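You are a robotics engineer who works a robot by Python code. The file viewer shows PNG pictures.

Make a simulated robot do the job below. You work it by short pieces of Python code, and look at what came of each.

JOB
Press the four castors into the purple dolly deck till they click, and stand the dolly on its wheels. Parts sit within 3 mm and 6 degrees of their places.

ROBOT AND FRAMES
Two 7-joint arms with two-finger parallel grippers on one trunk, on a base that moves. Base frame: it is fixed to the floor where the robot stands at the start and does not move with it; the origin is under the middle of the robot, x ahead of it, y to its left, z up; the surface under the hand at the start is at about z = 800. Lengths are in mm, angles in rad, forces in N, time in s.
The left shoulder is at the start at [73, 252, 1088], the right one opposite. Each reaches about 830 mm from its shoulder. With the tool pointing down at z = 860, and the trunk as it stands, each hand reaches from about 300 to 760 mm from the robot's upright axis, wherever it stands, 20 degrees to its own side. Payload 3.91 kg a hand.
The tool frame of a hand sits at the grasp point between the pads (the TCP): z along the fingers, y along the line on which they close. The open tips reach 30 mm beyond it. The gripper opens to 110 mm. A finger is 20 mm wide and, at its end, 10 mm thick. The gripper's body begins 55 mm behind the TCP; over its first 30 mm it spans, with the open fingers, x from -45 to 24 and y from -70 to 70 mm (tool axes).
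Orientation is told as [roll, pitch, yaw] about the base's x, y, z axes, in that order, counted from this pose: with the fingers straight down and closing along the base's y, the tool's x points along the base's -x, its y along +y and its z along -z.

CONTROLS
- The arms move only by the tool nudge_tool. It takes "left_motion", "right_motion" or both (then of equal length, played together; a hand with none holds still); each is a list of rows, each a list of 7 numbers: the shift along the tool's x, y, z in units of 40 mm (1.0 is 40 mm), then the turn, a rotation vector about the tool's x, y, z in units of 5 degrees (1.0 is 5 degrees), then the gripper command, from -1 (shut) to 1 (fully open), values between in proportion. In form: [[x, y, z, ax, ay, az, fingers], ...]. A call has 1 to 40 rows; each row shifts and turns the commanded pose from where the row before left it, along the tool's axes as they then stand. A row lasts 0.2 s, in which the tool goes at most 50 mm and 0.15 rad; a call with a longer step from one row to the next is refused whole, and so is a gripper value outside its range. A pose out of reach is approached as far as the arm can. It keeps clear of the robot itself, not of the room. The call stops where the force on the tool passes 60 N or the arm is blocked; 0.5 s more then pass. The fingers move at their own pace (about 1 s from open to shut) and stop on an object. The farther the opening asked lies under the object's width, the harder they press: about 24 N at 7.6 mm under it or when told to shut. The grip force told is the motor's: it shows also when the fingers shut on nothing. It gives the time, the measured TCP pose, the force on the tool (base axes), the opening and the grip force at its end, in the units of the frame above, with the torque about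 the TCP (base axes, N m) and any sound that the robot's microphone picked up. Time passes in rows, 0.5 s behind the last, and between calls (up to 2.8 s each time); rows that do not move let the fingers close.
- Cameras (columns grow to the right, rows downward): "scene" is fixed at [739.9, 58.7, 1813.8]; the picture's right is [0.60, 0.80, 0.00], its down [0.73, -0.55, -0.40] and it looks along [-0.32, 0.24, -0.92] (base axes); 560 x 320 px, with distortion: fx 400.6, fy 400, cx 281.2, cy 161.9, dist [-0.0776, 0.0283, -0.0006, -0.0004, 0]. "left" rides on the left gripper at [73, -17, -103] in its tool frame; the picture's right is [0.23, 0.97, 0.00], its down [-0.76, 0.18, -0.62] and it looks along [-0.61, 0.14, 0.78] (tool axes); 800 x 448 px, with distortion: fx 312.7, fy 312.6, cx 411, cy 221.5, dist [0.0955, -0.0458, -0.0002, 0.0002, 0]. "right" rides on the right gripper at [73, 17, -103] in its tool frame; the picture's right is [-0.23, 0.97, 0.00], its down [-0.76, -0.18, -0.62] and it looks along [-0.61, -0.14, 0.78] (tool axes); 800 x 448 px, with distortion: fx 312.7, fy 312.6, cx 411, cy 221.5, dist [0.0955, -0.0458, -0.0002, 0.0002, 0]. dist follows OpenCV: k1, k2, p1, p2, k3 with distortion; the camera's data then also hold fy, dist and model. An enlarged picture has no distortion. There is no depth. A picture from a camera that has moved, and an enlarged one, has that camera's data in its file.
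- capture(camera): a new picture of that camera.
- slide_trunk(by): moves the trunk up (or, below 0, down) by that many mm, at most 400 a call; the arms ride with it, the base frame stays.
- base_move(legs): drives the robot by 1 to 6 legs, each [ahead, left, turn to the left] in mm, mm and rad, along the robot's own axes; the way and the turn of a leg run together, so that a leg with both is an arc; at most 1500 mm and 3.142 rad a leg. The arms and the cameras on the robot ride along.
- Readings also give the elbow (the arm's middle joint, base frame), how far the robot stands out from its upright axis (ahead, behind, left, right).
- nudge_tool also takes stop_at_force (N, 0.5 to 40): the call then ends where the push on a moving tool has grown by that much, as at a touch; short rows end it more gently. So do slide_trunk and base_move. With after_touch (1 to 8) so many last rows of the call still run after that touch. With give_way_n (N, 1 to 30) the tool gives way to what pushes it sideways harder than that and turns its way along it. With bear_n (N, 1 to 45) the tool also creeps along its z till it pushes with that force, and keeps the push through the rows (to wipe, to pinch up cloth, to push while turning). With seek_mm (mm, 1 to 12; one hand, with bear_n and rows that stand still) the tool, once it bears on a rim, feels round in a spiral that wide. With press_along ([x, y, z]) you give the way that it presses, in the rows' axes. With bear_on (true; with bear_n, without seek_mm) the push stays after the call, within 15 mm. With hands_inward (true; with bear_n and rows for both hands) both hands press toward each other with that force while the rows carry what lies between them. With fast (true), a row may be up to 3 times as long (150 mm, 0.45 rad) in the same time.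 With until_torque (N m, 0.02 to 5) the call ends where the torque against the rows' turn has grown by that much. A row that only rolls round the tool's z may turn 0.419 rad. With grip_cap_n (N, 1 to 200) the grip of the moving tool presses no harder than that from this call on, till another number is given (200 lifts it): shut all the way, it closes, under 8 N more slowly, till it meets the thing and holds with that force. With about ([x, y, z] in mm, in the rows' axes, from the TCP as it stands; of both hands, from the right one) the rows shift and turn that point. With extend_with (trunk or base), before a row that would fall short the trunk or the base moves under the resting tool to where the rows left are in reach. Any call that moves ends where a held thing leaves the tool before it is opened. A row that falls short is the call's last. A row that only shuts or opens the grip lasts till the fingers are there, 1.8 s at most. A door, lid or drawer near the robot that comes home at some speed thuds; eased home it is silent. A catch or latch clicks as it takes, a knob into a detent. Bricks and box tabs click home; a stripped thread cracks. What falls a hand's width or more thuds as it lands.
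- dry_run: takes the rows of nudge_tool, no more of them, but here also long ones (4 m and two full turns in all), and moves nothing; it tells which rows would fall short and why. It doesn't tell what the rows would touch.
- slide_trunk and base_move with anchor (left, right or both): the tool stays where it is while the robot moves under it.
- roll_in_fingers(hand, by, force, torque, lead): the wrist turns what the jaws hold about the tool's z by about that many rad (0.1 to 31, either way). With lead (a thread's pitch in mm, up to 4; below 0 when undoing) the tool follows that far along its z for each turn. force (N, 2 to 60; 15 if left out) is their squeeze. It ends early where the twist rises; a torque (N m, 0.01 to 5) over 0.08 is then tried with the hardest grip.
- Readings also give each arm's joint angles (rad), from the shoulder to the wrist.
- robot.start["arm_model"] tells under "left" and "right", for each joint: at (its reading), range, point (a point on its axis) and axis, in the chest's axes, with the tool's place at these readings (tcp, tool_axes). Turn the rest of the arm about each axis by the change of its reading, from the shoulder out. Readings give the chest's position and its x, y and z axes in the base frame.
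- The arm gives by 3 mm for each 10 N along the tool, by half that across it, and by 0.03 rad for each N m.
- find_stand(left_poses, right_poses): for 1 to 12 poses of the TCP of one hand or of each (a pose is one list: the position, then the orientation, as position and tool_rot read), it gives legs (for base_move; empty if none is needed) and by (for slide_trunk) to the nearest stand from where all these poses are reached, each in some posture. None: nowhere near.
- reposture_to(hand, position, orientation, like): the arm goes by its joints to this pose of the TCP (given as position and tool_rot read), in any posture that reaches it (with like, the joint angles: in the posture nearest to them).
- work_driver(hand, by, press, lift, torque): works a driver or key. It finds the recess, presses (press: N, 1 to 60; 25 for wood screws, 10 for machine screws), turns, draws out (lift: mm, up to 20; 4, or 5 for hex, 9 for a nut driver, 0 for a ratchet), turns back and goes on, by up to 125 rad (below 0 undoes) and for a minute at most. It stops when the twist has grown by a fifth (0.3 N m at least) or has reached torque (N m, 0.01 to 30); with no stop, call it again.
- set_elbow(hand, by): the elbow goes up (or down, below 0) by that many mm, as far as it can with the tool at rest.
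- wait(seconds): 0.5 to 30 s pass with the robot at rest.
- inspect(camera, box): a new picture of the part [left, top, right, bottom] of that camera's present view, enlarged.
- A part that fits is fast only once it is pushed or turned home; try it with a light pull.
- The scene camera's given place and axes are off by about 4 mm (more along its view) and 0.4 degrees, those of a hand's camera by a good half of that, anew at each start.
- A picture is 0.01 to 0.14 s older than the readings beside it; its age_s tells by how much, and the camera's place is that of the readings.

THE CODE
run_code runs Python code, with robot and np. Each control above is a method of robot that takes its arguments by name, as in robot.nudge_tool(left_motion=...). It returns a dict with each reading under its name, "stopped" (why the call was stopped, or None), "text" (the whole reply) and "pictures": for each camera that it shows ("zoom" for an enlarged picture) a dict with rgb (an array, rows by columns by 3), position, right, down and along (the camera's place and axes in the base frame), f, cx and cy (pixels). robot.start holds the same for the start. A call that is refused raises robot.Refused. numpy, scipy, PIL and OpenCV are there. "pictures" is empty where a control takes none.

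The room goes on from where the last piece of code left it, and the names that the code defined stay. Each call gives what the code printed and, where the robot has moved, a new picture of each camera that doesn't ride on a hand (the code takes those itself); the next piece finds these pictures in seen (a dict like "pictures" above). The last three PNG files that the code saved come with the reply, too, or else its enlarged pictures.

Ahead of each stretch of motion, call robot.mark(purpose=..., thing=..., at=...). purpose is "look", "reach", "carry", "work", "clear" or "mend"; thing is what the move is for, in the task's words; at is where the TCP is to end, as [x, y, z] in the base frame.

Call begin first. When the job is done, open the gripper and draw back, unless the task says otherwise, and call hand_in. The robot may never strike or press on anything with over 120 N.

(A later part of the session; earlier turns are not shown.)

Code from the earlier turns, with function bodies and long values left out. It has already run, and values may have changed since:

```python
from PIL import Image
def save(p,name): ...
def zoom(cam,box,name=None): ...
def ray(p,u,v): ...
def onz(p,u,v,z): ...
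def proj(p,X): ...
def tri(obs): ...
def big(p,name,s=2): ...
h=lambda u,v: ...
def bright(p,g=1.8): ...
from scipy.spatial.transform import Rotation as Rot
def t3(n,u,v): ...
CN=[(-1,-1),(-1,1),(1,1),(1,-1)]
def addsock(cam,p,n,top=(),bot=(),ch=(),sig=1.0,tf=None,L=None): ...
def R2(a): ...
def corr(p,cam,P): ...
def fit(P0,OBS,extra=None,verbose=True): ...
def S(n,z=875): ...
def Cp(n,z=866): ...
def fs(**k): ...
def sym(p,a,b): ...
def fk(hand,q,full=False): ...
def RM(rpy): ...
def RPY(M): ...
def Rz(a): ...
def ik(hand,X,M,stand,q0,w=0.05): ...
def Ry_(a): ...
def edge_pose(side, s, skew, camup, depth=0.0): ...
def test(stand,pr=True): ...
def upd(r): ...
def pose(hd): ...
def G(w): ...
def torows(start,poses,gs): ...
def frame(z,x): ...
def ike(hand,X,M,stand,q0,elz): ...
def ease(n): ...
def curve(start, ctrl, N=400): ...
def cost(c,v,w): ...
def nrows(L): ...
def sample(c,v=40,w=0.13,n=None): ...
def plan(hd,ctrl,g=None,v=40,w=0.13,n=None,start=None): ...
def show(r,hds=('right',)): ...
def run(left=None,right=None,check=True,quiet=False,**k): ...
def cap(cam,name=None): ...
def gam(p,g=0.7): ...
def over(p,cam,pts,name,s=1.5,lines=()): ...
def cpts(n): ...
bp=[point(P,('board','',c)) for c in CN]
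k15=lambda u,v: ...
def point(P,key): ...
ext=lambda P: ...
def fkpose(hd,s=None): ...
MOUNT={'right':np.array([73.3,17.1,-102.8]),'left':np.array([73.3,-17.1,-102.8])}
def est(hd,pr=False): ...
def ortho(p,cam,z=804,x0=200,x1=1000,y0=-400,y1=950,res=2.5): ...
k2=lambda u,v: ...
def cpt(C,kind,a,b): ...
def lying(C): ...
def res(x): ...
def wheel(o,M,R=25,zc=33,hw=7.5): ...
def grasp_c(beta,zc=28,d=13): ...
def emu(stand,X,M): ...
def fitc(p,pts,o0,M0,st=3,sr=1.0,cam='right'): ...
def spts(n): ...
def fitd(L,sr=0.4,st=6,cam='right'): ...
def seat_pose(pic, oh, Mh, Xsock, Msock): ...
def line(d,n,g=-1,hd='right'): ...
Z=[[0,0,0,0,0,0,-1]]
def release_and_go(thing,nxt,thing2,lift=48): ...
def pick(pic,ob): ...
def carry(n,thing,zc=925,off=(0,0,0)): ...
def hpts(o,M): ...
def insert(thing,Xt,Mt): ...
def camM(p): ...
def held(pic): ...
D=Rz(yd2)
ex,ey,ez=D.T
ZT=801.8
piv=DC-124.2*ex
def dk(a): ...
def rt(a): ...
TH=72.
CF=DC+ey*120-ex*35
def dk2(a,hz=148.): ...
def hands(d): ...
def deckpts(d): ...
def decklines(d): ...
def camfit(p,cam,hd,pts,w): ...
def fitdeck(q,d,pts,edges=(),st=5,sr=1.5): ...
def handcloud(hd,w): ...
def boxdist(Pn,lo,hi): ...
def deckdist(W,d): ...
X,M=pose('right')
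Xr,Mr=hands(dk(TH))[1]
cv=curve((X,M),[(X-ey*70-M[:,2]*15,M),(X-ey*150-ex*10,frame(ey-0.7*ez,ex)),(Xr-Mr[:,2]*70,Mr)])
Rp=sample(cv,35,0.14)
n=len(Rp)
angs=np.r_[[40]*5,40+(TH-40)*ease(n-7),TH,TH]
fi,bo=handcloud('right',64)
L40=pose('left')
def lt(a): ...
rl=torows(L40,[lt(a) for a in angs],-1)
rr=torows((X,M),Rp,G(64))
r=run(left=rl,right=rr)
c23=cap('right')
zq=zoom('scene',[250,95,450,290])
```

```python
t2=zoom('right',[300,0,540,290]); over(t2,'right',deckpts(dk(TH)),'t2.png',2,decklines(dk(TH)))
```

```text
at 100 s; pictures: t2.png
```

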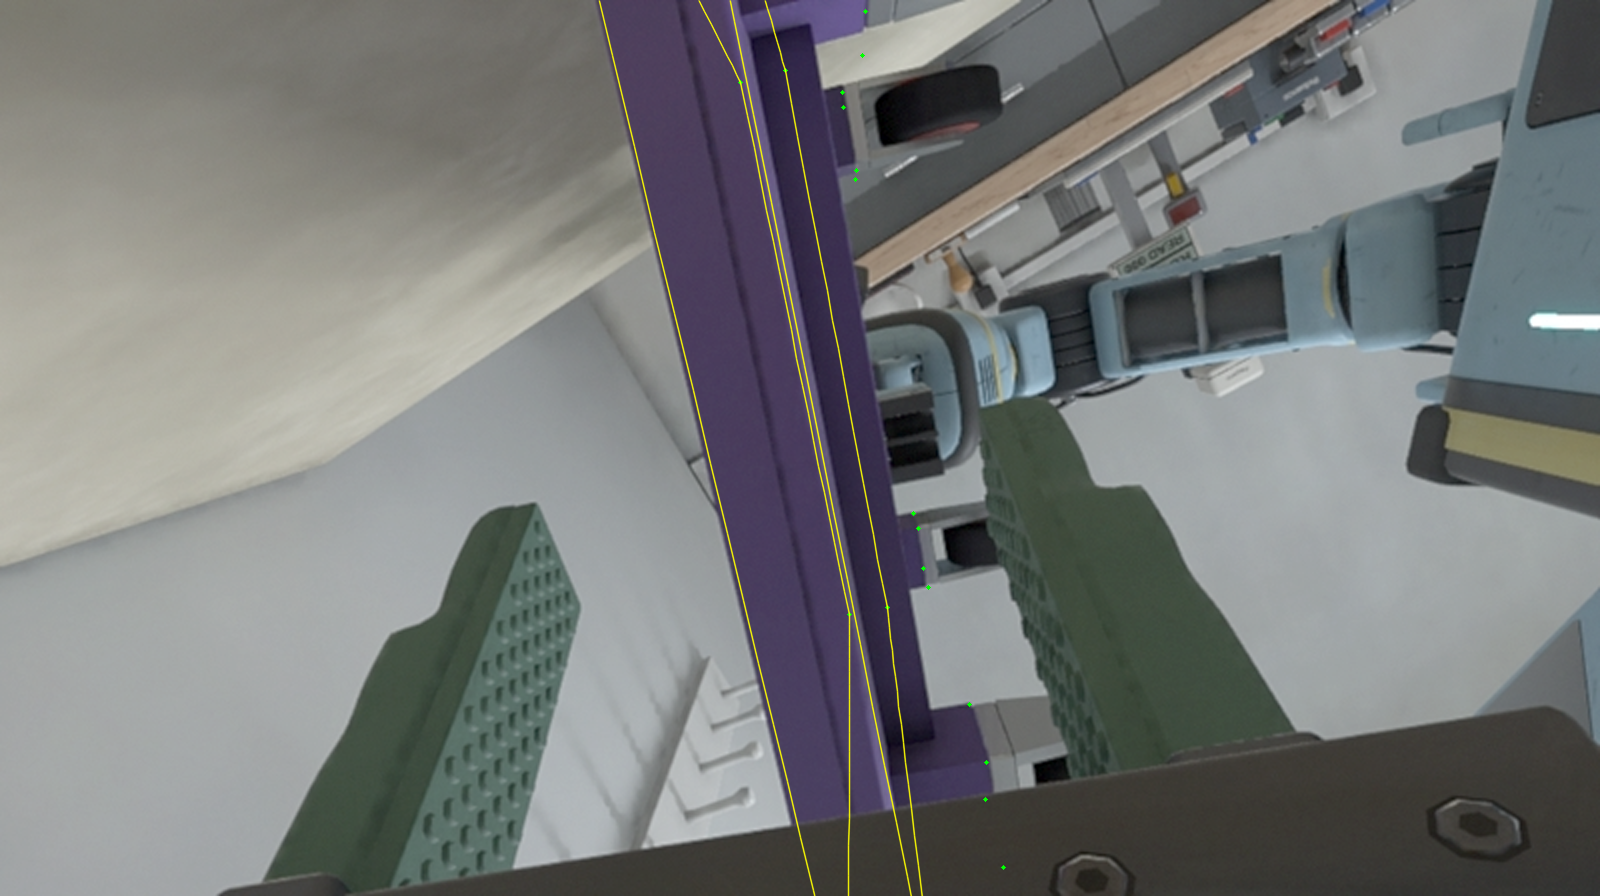

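```python
X,M=pose('right'); Xc=c23['position']-M@MOUNT['right']
rr=plan('right',[(Xr-ey*1.0,Mr)],v=22,start=(Xc,M))+[[0,0,0,0,0,0,-1]]
r=run(right=rr,quiet=True); show(r,('left','right'))
c24=cap('right','c24.png')
d0=dk(TH); c0=d0[0]+d0[1]@[124.2,0,10]
REL={hd:(d0[1].T@(pose(hd)[0]-d0[0]),d0[1].T@pose(hd)[1]) for hd in('left','right')}
print({k:v[0] for k,v in REL.items()})
prof=np.array([[x,0,z] for x in(0,248.4) for z in(0,20)]+[[124.2+s*(87.2+d),0,102.3] for s in(-1,1) for d in(-8.5,8.5)])-[124.2,0,10]
def need(a): return -(prof@(Ry_(-np.radians(a))@D).T)[:,2].min()
print([(a,round(need(a))) for a in range(72,181,9)])
n=22; e=ease(n); path=[]
from scipy.interpolate import PchipInterpolator as PI
hz=PI([72,73,76,84,100,135,155,170,180],[c0[2]-ZT,128,135,141,145,148,140,124,104])
for t in e:
    a=TH+(180-TH)*t; Rr=Ry_(-np.radians(a))@D; f=np.clip((t-0.03)/0.97,0,1); c=c0+(CF-c0)*f; c[2]=ZT+float(hz(min(a,180)))
    path.append((c-Rr@[124.2,0,10],Rr)); print(round(a),c,round(c[2]-ZT-need(a)),end=' | ')
    for hd in REL:
        x=path[-1][0]+Rr@REL[hd][0]; m=Rr@REL[hd][1]; print(round((x+handcloud(hd,20)[1]@m.T)[:,2].min()),end=' ')
    print()
rows={hd:torows(pose(hd),[(o+Rr@REL[hd][0],Rr@REL[hd][1]) for o,Rr in path],-1) for hd in REL}
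print(robot.dry_run(left_motion=rows['left'],right_motion=rows['right'])['text'])
```

```text
stopped: None t 102.1
left_position: [542.3, 593.2, 972.3]
left_tool_rot: [-1.605, -1.256, 0.145]
left_ft_force: [0.8, -0.1, -6.0]
left_torque: [0.15, -0.23, 0.08]
left_gripper_width: 19.9
left_gripper_force: 24.1
left_joint angles: [1.845, 0.871, -1.592, 1.848, 0.049, 0.586, 1.571]
left_elbow: [308.5, 999.5, 1031.3]
right_position: [557.8, 277.3, 910.6]
right_tool_rot: [0.813, -1.133, 0.917]
right_ft_force: [-0.6, -0.3, 1.1]
right_torque: [-0.02, 0.06, 0.11]
right_gripper_width: 20.0
right_gripper_force: 23.7
right_joint angles: [2.087, 1.166, -1.916, 1.653, -0.202, 1.117, 1.635]
right_elbow: [340.1, -37.2, 1078.8]
right joints allow a turn about the tool's z of: [1.571, -5.236]
trunk travel left (down, up): [-354.0, 160.0]
robot x, y, heading: [59.0, 485.5, 0.099]
chest position: [112.9, 491.7, 1099.3]
{'left': array([176.3, 156.6,   9.2]), 'right': array([ 111.9, -159.2,    7.5])}
[(72, 121), (81, 124), (90, 124), (99, 124), (108, 121), (117, 127), (126, 132), (135, 133), (144, 131), (153, 126), (162, 117), (171, 106), (180, 92)]
73 [542.2 435.7 930.1] 7 | 886 856 
76 [542.5 436.3 936.5] 12 | 891 861 
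80 [544.4 441.4 940.6] 15 | 893 864 
86 [546.9 448.3 943.4] 17 | 893 865 
91 [549.5 455.2 945.2] 19 | 893 865 
97 [552.1 462.1 946.4] 20 | 893 865 
103 [554.7 469.  947.2] 22 | 893 865 
109 [557.3 475.9 947.9] 25 | 892 866 
114 [559.9 482.8 948.6] 21 | 892 868 
120 [562.5 489.7 949.1] 18 | 892 869 
126 [565.1 496.7 949.5] 16 | 892 870 
132 [567.7 503.6 949.8] 15 | 892 873 
138 [570.3 510.5 949.6] 15 | 893 875 
143 [572.9 517.4 948. ] 15 | 892 877 
149 [575.5 524.3 945.3] 15 | 890 878 
155 [578.1 531.2 941.9] 16 | 887 877 
161 [580.6 538.1 937.4] 17 | 885 872 
166 [583.2 545.  930.8] 17 | 874 865 
172 [585.8 552.  922.6] 16 | 862 857 
176 [587.7 557.  914.3] 14 | 851 850 
179 [588.9 560.2 908.4] 12 | 843 845 
180 [589.4 561.5 905.8] 12 | 840 842 
every row is in reach
at 102 s; pictures: scene, c24.png
```

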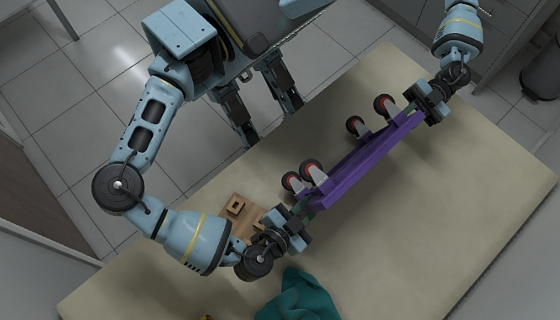

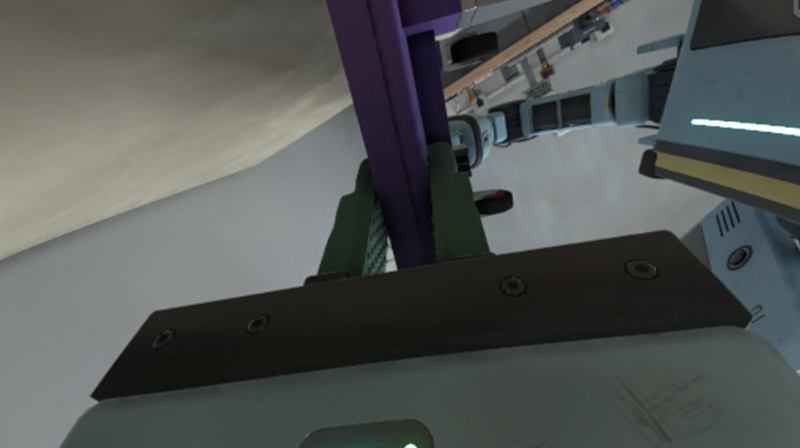

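```python
o,Rr=path[-1]
robot.mark(purpose='carry',thing='dolly',at=[float(v) for v in o+Rr@REL['right'][0]-[0,0,12]])
r=run(left=rows['left'],right=rows['right'])
c25=cap('right','c25.png'); l7=cap('left','l7.png')
zq=zoom('scene',[300,60,500,250]); over(zq,'scene',[],'zq.png',2,decklines(path[-1]))
```

```text
stopped: None t 107.0
left_position: [521.3, 712.9, 907.8]
left_tool_rot: [1.575, -0.008, -3.058]
left_ft_force: [2.4, -4.5, -4.2]
left_torque: [-0.01, -0.01, -0.06]
left_gripper_width: 19.9
left_gripper_force: 23.8
left_joint angles: [1.349, 1.026, -1.112, 1.703, -0.284, 0.976, -0.182]
left_elbow: [226.9, 1030.2, 966.3]
right_position: [618.0, 405.5, 908.4]
right_tool_rot: [-1.564, -0.002, 2.928]
right_ft_force: [-2.6, 4.7, -5.9]
right_torque: [-0.24, 0.2, 0.18]
right_gripper_width: 20.0
right_gripper_force: 24.3
right_joint angles: [1.442, 0.939, -1.222, 1.737, -0.182, 0.517, -0.255]
right_elbow: [357.2, 7.2, 960.4]
left joints allow a turn about the tool's z of: [3.491, -3.84]
right joints allow a turn about the tool's z of: [4.189, -3.491]
trunk travel left (down, up): [-354.0, 160.0]
robot x, y, heading: [59.0, 485.5, 0.099]
chest position: [112.8, 491.6, 1098.6]
at 107 s; pictures: scene, c25.png, l7.png, zq.png
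```

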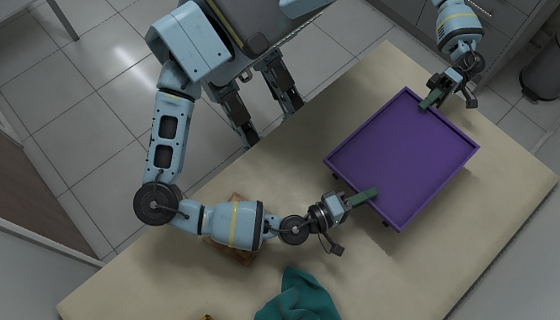

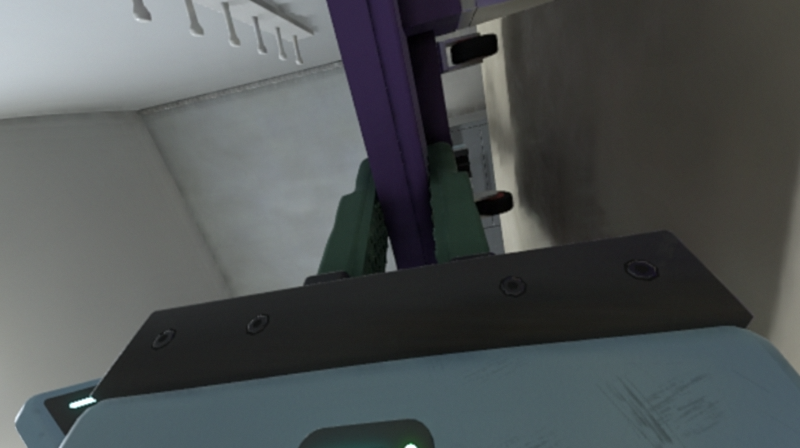

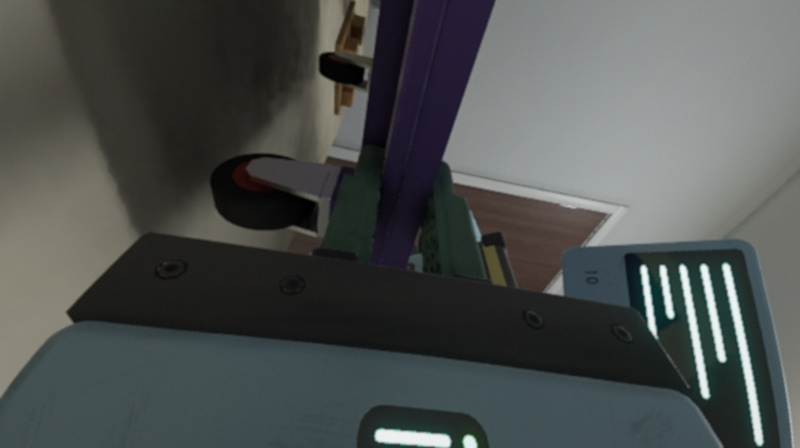

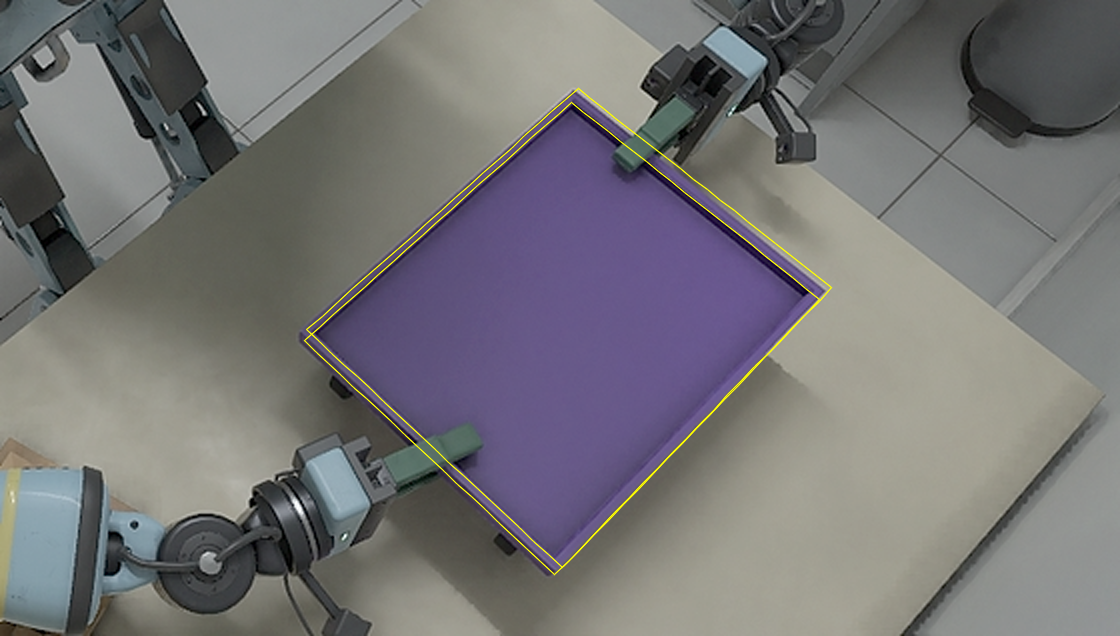

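```python
r=run(left=line([0.6,-1.1,-18],6,hd='left'),right=line([-0.6,1.1,-18],6),stop_at_force=6)
c26=cap('right','c26.png'); l8=cap('left','l8.png')
```

```text
stopped: stopped in row 6 (left hand): the force on the tool changed by as much as was asked; the commanded pose now lies on the row's line, as far along as the tool got t 108.9
left_position: [521.6, 713.3, 893.2]
left_tool_rot: [1.572, -0.001, -3.062]
left_ft_force: [-1.3, 1.1, -2.5]
left_torque: [0.15, -0.1, -0.08]
left_gripper_width: 19.9
left_gripper_force: 23.7
left_joint angles: [1.353, 1.012, -1.143, 1.67, -0.272, 0.993, -0.223]
left_elbow: [233.7, 1027.2, 961.2]
right_position: [617.1, 406.0, 894.9]
right_tool_rot: [-1.565, 0.001, 2.922]
right_ft_force: [0.3, -2.2, -4.9]
right_torque: [-0.01, 0.02, -0.01]
right_gripper_width: 20.0
right_gripper_force: 23.6
right_joint angles: [1.4, 0.925, -1.203, 1.717, -0.182, 0.525, -0.293]
right_elbow: [355.0, 11.9, 950.9]
left joints allow a turn about the tool's z of: [3.316, -3.84]
right joints allow a turn about the tool's z of: [4.189, -3.316]
trunk travel left (down, up): [-353.0, 161.0]
robot x, y, heading: [59.0, 485.5, 0.099]
chest position: [112.6, 491.6, 1098.1]
stopped in row 6 (left hand): the force on the tool changed by as much as was asked; the commanded pose now lies on the row's line, as far along as the tool got
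at 109 s; pictures: scene, c26.png, l8.png
```

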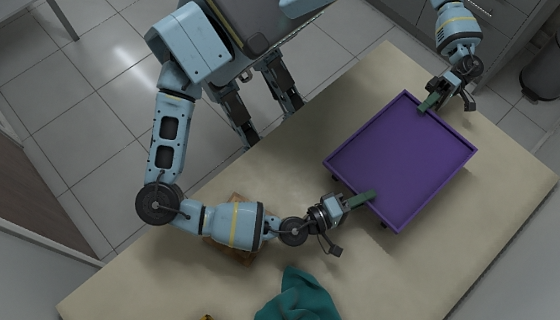

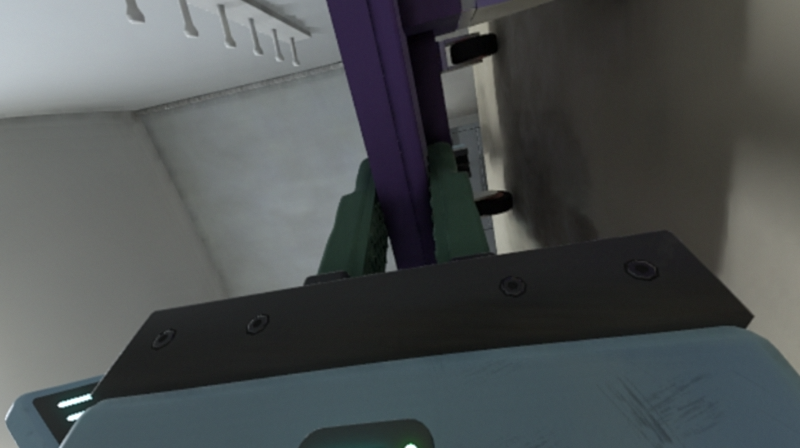

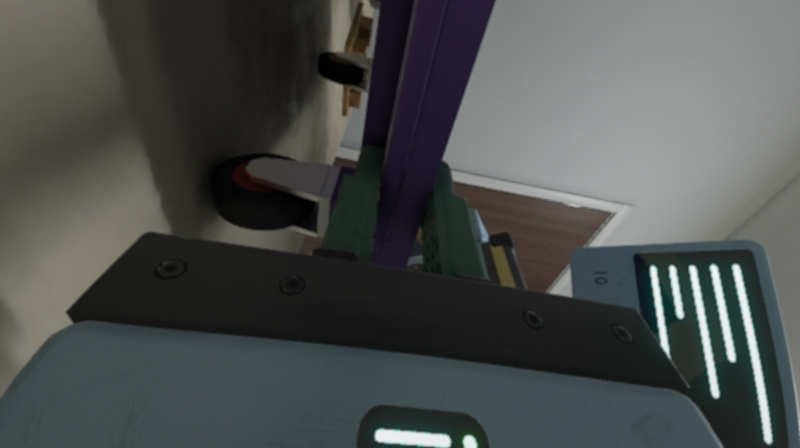

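```python
r=run(left=line([-0.2,0.3,-2.2],1,hd='left')+Z*2,right=line([0.2,-0.3,-3.6],1)+Z*2)
```

```text
stopped: None t 109.5
left_position: [521.2, 713.0, 893.1]
left_tool_rot: [1.569, -0.001, -3.058]
left_ft_force: [-0.1, -1.1, 1.9]
left_mean force: [-0.64, -0.41, 1.2]
left_torque: [0.16, -0.35, -0.13]
left_gripper_width: 19.9
left_gripper_force: 24.0
left_joint angles: [1.351, 1.014, -1.143, 1.674, -0.274, 0.986, -0.223]
left_elbow: [231.5, 1025.4, 963.9]
right_position: [618.6, 404.6, 893.1]
right_tool_rot: [-1.571, 0.001, 2.929]
right_ft_force: [0.6, -0.1, 3.0]
right_mean force: [0.14, 0.38, 2.71]
right_torque: [-0.15, 0.19, -0.18]
right_gripper_width: 20.0
right_gripper_force: 24.4
right_joint angles: [1.396, 0.92, -1.199, 1.705, -0.18, 0.538, -0.298]
right_elbow: [354.3, 12.5, 951.4]
left joints allow a turn about the tool's z of: [3.316, -3.84]
right joints allow a turn about the tool's z of: [4.189, -3.316]
trunk travel left (down, up): [-353.0, 161.0]
robot x, y, heading: [59.0, 485.5, 0.099]
chest position: [112.6, 491.9, 1098.5]
at 110 s; pictures: scene
```

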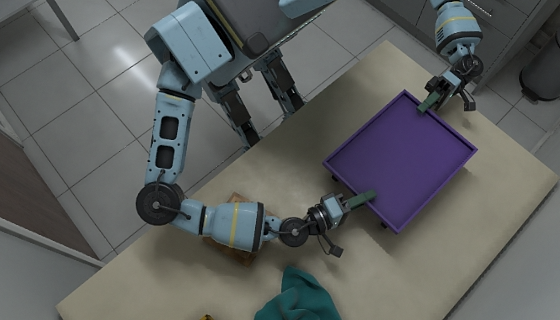

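```python
ends={}
for hd in('left','right'):
    X,M=pose(hd); ends[hd]=[(X-M[:,2]*40+[0,0,6],M),(X-M[:,2]*72+[0,0,18],M),(X-M[:,2]*90+[0,0,85],M)]
robot.mark(purpose='clear',thing='dolly',at=[float(v) for v in ends['right'][-1][0]])
op=[[0,0,0,0,0,0,G(70)]]
r=run(left=op,right=op,quiet=True); print(r['stopped'],r['left_gripper_width'],r['right_gripper_width'])
c27=cap('right'); l9=cap('left')
Image.fromarray(np.vstack([gam(c27),gam(l9)])).save('under.png')
r=run(left=plan('left',ends['left'],G(70),n=8),right=plan('right',ends['right'],G(70),n=8))
zq=zoom('scene',[180,60,500,320]); over(zq,'scene',bp,'zq.png',2)
c28=cap('right'); l10=cap('left')
Image.fromarray(np.vstack([gam(c28),gam(l10)])).save('end.png')
```

```text
None 70.3 70.0
stopped: None t 113.8
left_position: [510.0, 799.6, 977.4]
left_tool_rot: [1.572, -0.005, -3.056]
left_ft_force: [1.2, -0.4, 0.1]
left_torque: [0.02, 0.01, 0.0]
left_gripper_width: 70.3
left_gripper_force: 0.2
left_joint angles: [1.417, 1.208, -1.03, 1.674, -0.201, 1.173, -0.089]
left_elbow: [194.3, 1057.2, 1010.2]
right_position: [599.2, 315.5, 975.5]
right_tool_rot: [-1.569, 0.003, 2.937]
right_ft_force: [0.0, 1.2, 1.2]
right_torque: [0.01, -0.01, -0.01]
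right_gripper_width: 70.0
right_gripper_force: 0.1
right_joint angles: [1.447, 1.199, -1.107, 1.841, -0.147, 0.672, -0.145]
right_elbow: [307.8, -44.8, 1011.0]
left joints allow a turn about the tool's z of: [3.665, -3.316]
right joints allow a turn about the tool's z of: [3.84, -3.665]
trunk travel left (down, up): [-353.0, 161.0]
robot x, y, heading: [59.0, 485.5, 0.099]
chest position: [112.9, 492.0, 1098.4]
at 114 s; pictures: scene, under.png, zq.png, end.png
```

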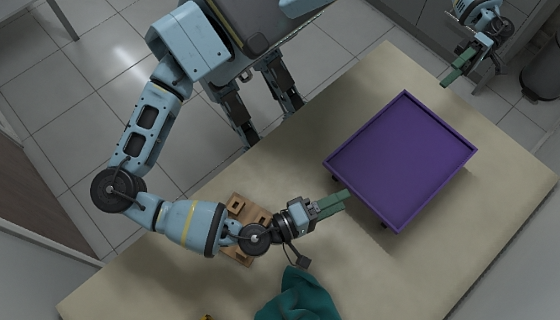

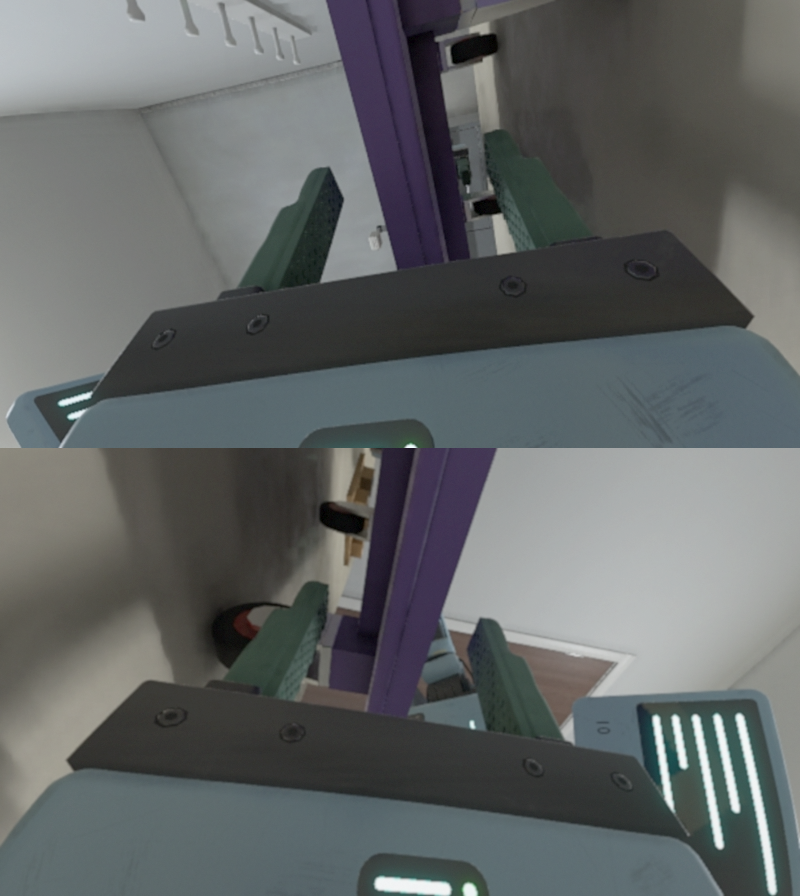

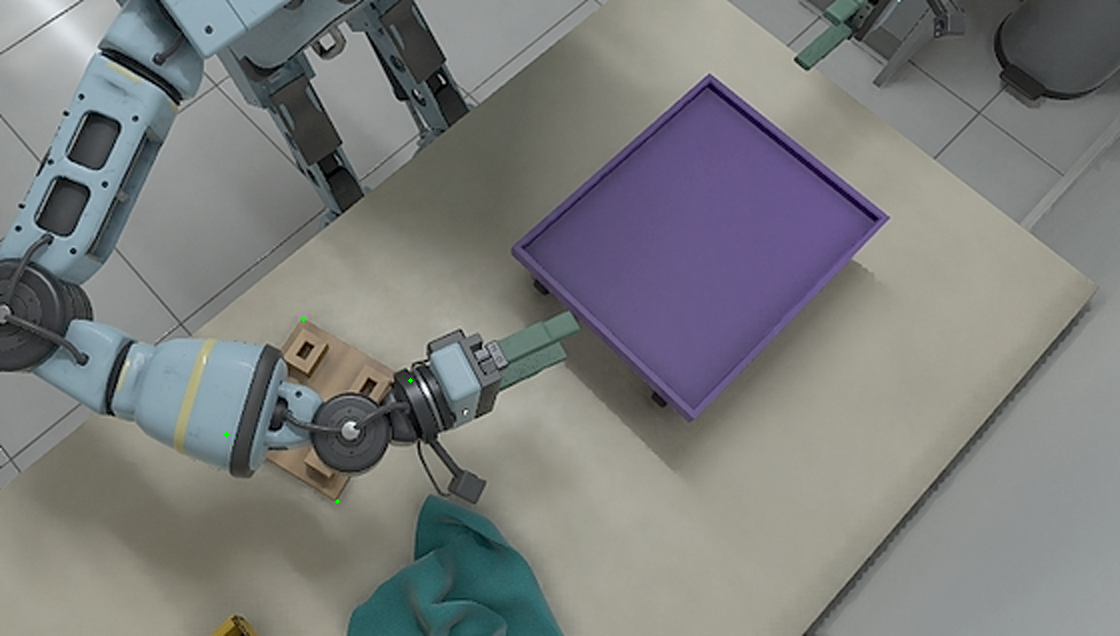

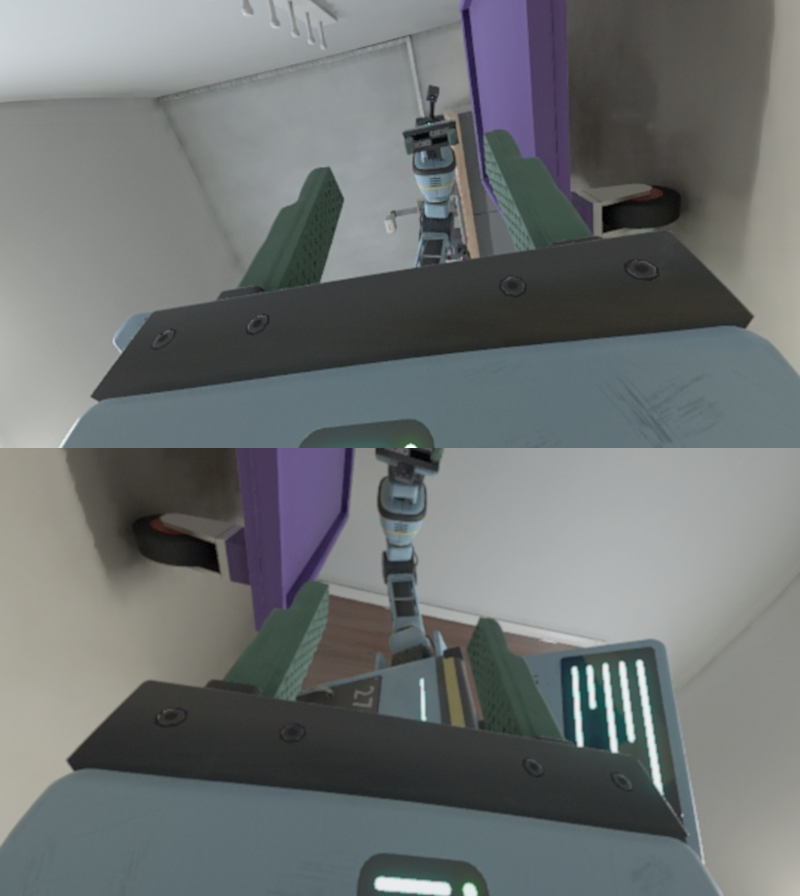

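```python
a=zoom('scene',[310,80,490,245]); r=robot.wait(seconds=1); b=zoom('scene',[310,80,490,245])
def cen(p):
    i=np.asarray(p['rgb']).astype(int); m=(i[...,2]-i[...,1]>25); return np.argwhere(m).mean(0),m.sum()
print(cen(a),cen(b),[l for l in r['text'].split('\n') if 'heard' in l])
e1=zoom('right',[530,150,720,260]); e2=zoom('left',[110,40,300,160])
Image.fromarray(np.vstack([gam(e1),gam(e2)])).save('flush.png')
```

```text
(array([153.3, 279.7]), np.int64(40462)) (array([153.3, 279.8]), np.int64(40472)) []
at 115 s; pictures: scene, flush.png
```

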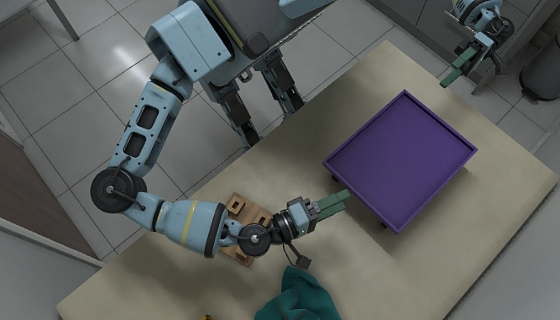

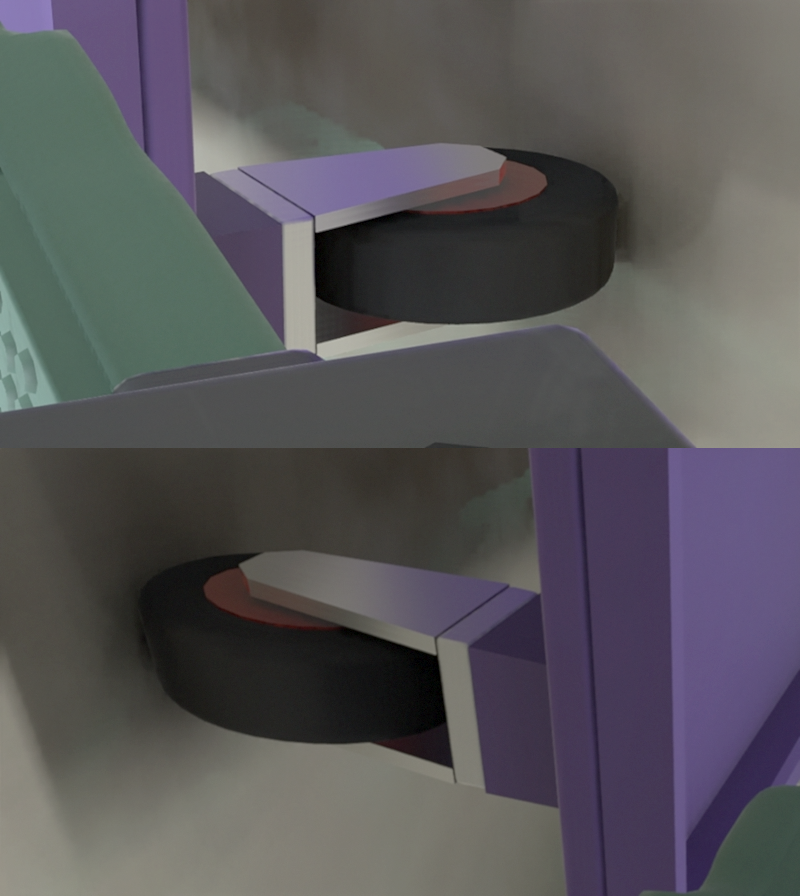

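Request:
hand_in()

```text
Handed in.
```

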